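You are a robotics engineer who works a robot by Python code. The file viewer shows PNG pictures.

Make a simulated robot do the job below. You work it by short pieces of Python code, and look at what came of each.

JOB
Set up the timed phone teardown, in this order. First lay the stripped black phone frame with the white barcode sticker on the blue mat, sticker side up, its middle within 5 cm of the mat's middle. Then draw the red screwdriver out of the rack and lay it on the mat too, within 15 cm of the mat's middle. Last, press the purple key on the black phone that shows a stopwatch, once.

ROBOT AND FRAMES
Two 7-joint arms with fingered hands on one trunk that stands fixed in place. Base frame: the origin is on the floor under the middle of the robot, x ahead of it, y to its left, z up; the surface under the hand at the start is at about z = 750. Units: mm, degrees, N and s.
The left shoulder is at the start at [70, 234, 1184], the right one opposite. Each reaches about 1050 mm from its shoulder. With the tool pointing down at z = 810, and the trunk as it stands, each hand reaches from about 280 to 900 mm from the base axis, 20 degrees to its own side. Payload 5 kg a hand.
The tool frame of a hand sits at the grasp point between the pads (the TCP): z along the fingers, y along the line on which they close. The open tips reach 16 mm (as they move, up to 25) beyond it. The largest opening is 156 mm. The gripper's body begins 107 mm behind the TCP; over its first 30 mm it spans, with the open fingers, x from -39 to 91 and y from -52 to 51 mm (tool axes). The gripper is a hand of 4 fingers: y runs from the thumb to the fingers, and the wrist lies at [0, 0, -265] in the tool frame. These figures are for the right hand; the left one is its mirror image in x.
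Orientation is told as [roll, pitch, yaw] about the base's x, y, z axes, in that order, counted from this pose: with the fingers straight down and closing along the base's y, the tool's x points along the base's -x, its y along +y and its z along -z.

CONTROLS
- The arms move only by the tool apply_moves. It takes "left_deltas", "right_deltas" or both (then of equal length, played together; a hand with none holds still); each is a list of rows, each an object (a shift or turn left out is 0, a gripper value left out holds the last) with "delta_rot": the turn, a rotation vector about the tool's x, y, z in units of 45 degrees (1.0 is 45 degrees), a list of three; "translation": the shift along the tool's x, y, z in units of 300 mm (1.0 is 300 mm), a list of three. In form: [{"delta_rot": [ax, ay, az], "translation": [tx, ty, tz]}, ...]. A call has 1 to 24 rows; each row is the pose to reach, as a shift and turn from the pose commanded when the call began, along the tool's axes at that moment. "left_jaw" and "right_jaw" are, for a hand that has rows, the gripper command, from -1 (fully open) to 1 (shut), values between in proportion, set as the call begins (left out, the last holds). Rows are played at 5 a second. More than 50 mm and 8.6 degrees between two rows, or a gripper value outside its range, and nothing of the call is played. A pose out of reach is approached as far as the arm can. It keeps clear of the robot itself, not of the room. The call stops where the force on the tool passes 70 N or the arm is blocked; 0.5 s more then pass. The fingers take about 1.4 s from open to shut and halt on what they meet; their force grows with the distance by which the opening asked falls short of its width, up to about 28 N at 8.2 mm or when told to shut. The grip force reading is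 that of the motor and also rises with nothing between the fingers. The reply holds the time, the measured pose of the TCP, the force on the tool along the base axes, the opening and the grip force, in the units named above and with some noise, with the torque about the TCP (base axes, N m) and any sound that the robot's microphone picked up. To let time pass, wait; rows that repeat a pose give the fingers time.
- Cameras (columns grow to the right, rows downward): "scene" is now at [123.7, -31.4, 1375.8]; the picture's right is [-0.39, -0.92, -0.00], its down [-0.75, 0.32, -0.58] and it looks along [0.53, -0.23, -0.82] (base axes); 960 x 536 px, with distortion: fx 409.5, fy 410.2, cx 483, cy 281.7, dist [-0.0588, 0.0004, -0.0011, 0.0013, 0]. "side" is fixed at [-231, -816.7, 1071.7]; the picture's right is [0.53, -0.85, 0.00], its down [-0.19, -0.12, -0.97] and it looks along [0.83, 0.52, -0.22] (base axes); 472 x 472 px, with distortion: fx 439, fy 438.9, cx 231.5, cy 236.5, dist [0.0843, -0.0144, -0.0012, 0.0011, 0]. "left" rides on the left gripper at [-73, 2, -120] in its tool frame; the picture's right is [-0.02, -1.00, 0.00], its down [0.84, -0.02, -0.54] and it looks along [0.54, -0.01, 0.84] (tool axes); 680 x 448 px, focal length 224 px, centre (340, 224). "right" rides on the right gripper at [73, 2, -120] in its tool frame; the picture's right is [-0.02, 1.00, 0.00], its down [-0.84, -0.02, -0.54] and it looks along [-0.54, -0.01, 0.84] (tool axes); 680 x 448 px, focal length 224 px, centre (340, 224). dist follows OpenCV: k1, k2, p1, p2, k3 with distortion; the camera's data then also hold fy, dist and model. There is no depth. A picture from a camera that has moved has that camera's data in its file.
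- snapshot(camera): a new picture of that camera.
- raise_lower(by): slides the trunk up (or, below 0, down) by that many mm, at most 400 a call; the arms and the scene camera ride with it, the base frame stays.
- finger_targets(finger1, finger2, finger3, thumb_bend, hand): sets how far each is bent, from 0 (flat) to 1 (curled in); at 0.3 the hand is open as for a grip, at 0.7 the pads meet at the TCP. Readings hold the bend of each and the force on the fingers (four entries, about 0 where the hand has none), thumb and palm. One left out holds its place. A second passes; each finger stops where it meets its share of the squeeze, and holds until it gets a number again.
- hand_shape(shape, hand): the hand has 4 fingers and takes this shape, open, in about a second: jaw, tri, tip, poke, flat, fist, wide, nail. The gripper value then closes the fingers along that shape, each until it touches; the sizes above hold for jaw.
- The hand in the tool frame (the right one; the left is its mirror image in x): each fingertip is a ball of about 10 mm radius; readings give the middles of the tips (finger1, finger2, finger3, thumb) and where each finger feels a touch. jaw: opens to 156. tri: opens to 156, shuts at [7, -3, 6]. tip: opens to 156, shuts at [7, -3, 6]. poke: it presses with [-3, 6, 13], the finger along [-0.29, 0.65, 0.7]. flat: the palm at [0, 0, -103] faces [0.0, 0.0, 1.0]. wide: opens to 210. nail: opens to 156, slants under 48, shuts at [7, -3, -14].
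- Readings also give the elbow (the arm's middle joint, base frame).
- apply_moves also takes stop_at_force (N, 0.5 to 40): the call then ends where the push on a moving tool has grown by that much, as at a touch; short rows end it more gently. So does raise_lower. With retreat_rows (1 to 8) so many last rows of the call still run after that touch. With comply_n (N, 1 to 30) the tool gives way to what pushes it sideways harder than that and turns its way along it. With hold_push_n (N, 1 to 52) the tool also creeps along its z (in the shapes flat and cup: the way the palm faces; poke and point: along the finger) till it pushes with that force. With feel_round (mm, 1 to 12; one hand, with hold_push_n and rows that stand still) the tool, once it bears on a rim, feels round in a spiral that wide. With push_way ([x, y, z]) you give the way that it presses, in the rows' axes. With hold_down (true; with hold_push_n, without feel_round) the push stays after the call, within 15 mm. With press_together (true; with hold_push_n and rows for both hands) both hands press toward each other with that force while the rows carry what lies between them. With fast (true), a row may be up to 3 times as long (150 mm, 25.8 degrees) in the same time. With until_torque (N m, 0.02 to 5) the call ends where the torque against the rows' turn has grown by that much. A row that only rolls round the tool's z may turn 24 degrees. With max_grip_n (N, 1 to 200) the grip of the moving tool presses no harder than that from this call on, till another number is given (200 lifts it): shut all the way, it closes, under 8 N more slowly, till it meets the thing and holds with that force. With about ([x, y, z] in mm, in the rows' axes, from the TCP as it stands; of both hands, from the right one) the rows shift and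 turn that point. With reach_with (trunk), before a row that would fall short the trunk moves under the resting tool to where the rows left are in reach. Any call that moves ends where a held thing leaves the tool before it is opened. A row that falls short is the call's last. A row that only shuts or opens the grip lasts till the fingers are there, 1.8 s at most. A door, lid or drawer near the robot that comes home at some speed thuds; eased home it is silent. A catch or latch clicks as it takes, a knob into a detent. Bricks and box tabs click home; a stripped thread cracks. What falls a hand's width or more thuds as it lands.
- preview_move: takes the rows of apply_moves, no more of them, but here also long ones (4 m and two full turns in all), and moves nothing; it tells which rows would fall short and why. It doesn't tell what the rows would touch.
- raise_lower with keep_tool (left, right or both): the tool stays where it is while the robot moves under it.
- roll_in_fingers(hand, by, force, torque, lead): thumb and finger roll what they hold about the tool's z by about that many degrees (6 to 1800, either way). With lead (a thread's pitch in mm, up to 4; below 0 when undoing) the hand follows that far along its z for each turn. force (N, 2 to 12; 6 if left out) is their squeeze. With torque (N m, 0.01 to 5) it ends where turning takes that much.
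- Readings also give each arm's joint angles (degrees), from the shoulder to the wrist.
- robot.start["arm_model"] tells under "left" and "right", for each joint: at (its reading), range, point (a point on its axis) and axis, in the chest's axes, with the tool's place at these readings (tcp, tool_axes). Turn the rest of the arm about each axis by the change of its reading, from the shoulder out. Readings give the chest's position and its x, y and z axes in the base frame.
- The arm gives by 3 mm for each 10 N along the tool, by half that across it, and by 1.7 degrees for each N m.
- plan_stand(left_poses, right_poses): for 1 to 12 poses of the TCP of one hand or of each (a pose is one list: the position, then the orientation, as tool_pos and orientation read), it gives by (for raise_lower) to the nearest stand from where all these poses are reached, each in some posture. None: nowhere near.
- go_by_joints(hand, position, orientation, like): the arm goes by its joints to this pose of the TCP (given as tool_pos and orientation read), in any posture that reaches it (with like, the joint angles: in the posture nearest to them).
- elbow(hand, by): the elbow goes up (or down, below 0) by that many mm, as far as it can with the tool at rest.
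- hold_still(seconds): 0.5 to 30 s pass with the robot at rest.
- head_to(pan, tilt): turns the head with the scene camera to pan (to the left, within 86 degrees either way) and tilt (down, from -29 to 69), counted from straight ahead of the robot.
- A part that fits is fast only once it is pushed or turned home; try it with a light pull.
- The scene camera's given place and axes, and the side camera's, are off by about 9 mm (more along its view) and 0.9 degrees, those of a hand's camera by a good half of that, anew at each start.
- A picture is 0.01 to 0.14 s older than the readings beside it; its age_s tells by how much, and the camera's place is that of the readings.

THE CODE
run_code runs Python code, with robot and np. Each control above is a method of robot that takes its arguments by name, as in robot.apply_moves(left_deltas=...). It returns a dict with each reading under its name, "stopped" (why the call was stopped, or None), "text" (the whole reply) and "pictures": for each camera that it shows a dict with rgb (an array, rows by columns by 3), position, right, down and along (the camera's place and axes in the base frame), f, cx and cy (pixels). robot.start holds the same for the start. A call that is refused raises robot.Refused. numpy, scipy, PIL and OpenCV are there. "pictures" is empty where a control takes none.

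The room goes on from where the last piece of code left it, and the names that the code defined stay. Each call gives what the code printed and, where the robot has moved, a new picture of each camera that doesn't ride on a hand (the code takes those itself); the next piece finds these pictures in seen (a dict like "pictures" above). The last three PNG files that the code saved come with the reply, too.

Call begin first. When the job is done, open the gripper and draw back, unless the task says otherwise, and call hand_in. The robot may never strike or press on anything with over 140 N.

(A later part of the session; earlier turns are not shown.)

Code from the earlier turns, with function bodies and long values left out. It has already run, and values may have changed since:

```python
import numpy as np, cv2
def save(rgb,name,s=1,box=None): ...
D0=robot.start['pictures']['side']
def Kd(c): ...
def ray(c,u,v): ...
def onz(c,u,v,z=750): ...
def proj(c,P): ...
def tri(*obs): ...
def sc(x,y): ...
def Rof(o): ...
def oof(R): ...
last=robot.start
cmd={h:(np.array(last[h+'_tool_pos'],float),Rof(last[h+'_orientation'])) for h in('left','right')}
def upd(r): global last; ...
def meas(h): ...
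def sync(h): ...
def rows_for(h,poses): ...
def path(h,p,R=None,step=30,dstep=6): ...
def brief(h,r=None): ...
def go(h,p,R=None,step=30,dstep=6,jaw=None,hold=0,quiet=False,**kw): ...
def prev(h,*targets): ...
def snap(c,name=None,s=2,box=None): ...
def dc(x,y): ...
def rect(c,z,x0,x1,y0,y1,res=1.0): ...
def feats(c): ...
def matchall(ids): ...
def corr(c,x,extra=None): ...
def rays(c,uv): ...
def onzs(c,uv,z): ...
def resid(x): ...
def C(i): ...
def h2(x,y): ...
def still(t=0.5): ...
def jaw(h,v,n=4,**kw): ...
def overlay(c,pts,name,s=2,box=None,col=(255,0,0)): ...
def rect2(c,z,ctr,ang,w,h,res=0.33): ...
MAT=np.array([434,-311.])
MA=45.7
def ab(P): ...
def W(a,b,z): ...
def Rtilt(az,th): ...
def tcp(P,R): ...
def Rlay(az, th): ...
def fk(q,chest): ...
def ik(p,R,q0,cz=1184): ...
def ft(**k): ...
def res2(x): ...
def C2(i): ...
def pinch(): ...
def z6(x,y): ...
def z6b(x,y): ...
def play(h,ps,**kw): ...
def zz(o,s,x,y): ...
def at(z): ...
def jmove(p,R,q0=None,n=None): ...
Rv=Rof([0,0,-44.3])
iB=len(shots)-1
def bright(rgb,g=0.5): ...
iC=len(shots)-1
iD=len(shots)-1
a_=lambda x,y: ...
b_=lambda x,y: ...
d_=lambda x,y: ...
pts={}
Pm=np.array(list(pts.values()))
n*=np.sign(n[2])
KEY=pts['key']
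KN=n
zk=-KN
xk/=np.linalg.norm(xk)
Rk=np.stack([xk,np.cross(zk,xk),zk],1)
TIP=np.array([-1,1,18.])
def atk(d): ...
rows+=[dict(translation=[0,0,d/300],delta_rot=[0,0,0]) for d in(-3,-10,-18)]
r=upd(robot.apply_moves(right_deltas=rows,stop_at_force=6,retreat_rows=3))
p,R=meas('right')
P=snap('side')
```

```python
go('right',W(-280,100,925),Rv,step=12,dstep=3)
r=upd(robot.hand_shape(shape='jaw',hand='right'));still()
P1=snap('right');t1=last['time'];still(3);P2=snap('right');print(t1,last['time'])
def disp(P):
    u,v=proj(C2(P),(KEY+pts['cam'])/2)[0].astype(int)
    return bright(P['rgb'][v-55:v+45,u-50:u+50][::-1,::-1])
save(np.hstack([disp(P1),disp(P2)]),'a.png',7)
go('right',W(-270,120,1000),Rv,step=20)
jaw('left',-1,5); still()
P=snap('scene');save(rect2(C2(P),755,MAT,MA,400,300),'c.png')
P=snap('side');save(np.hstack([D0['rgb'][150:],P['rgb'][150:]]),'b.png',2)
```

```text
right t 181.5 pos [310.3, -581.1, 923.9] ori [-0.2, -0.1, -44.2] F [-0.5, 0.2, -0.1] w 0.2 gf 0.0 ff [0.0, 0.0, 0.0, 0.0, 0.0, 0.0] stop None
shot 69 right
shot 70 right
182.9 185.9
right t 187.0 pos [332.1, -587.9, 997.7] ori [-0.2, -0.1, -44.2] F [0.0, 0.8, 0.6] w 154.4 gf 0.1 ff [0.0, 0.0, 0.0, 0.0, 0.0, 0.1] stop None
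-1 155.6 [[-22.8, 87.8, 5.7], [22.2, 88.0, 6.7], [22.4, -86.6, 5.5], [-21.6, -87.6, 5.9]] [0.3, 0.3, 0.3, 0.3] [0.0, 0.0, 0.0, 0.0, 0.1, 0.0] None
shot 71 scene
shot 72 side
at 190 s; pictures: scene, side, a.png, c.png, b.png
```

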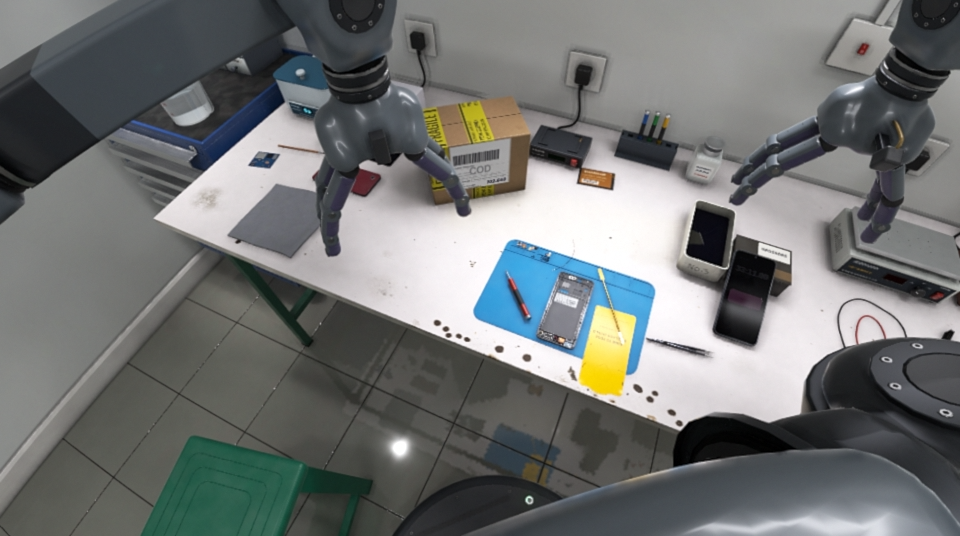

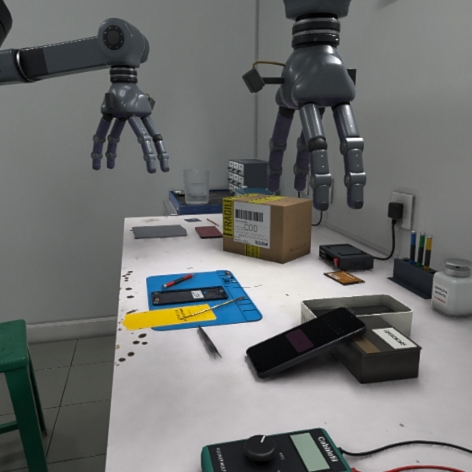

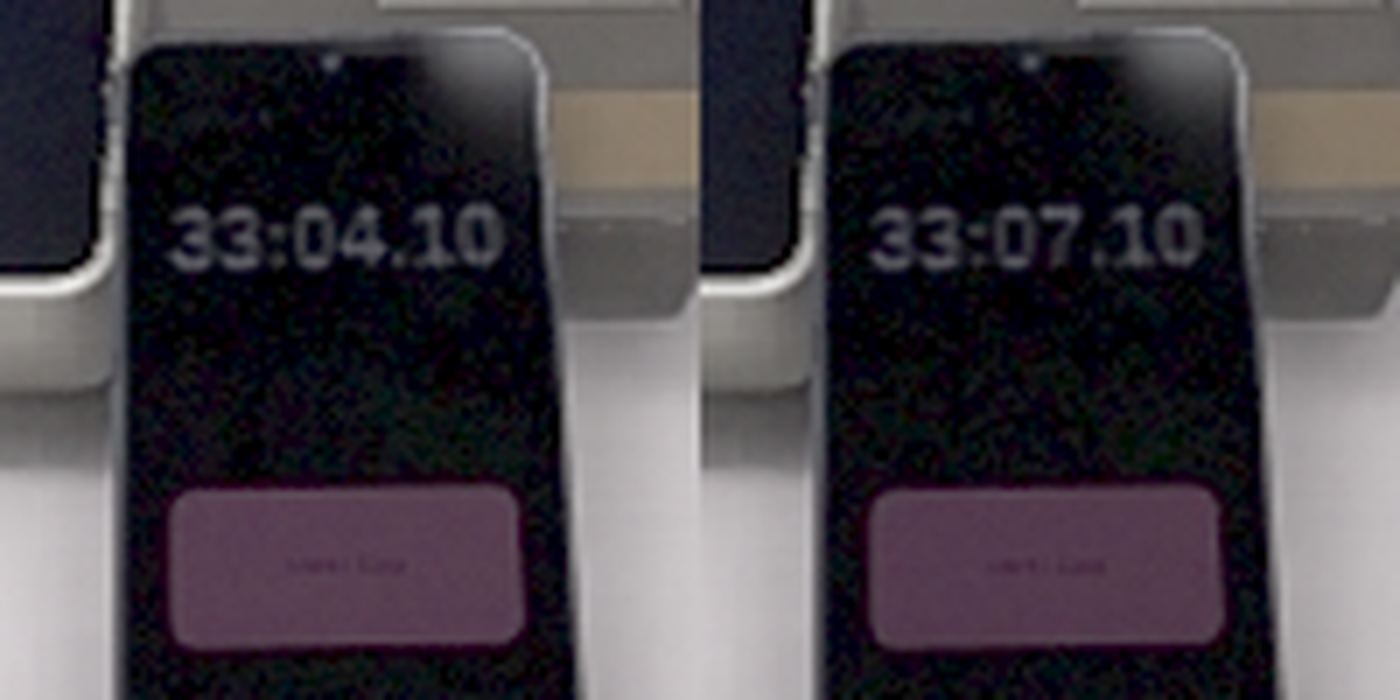

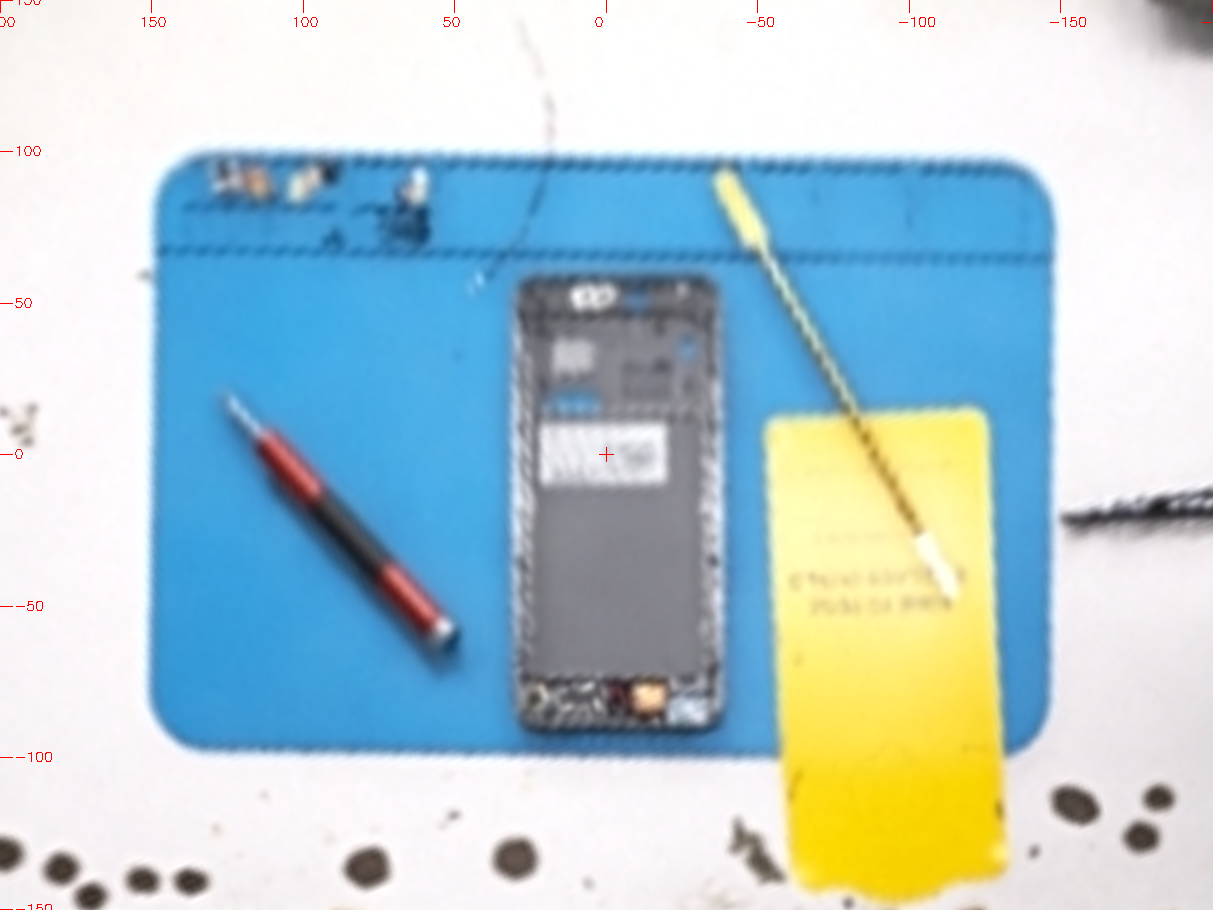

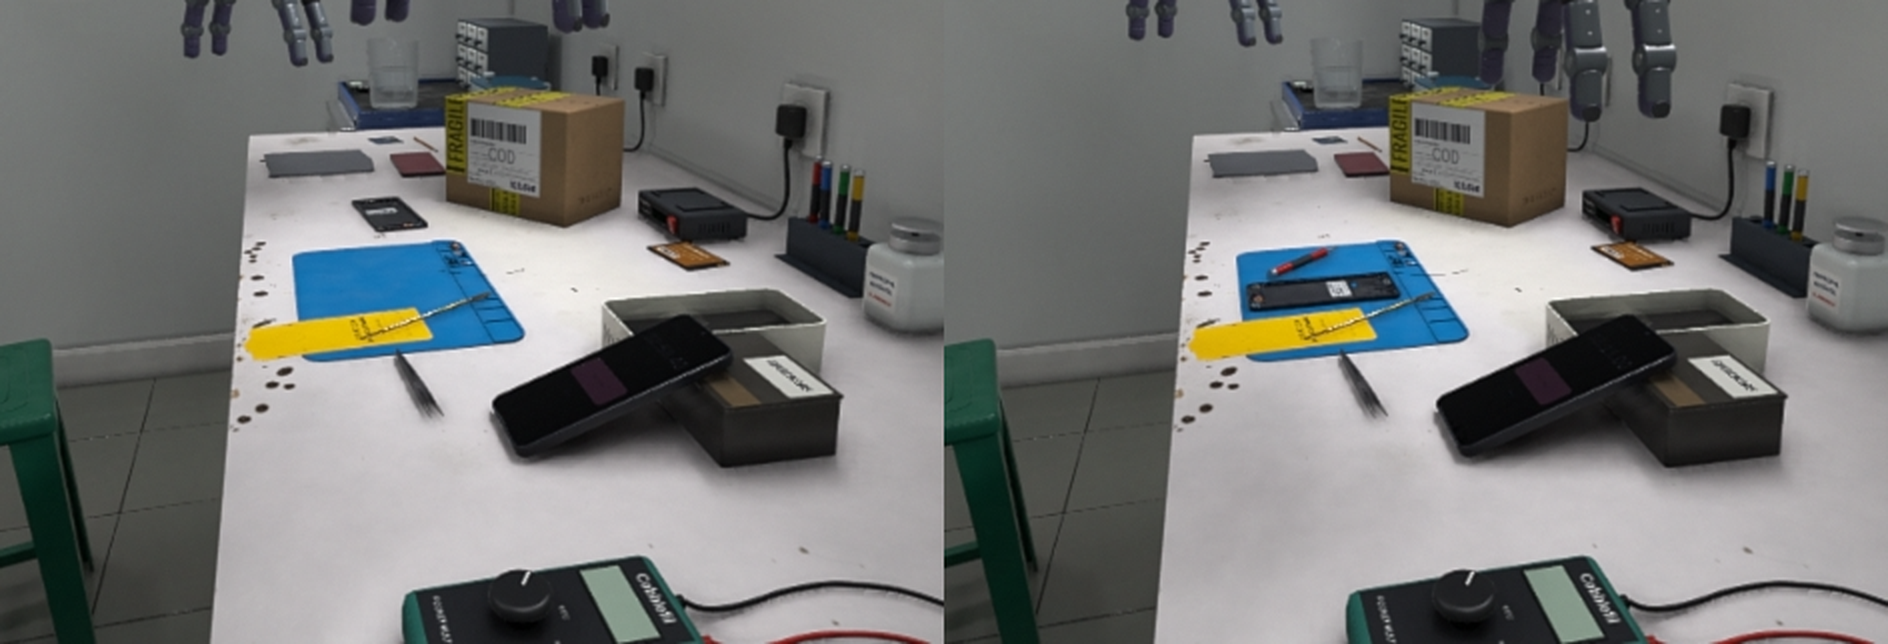

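Request:
hand_in()

```text
Handed in.
```

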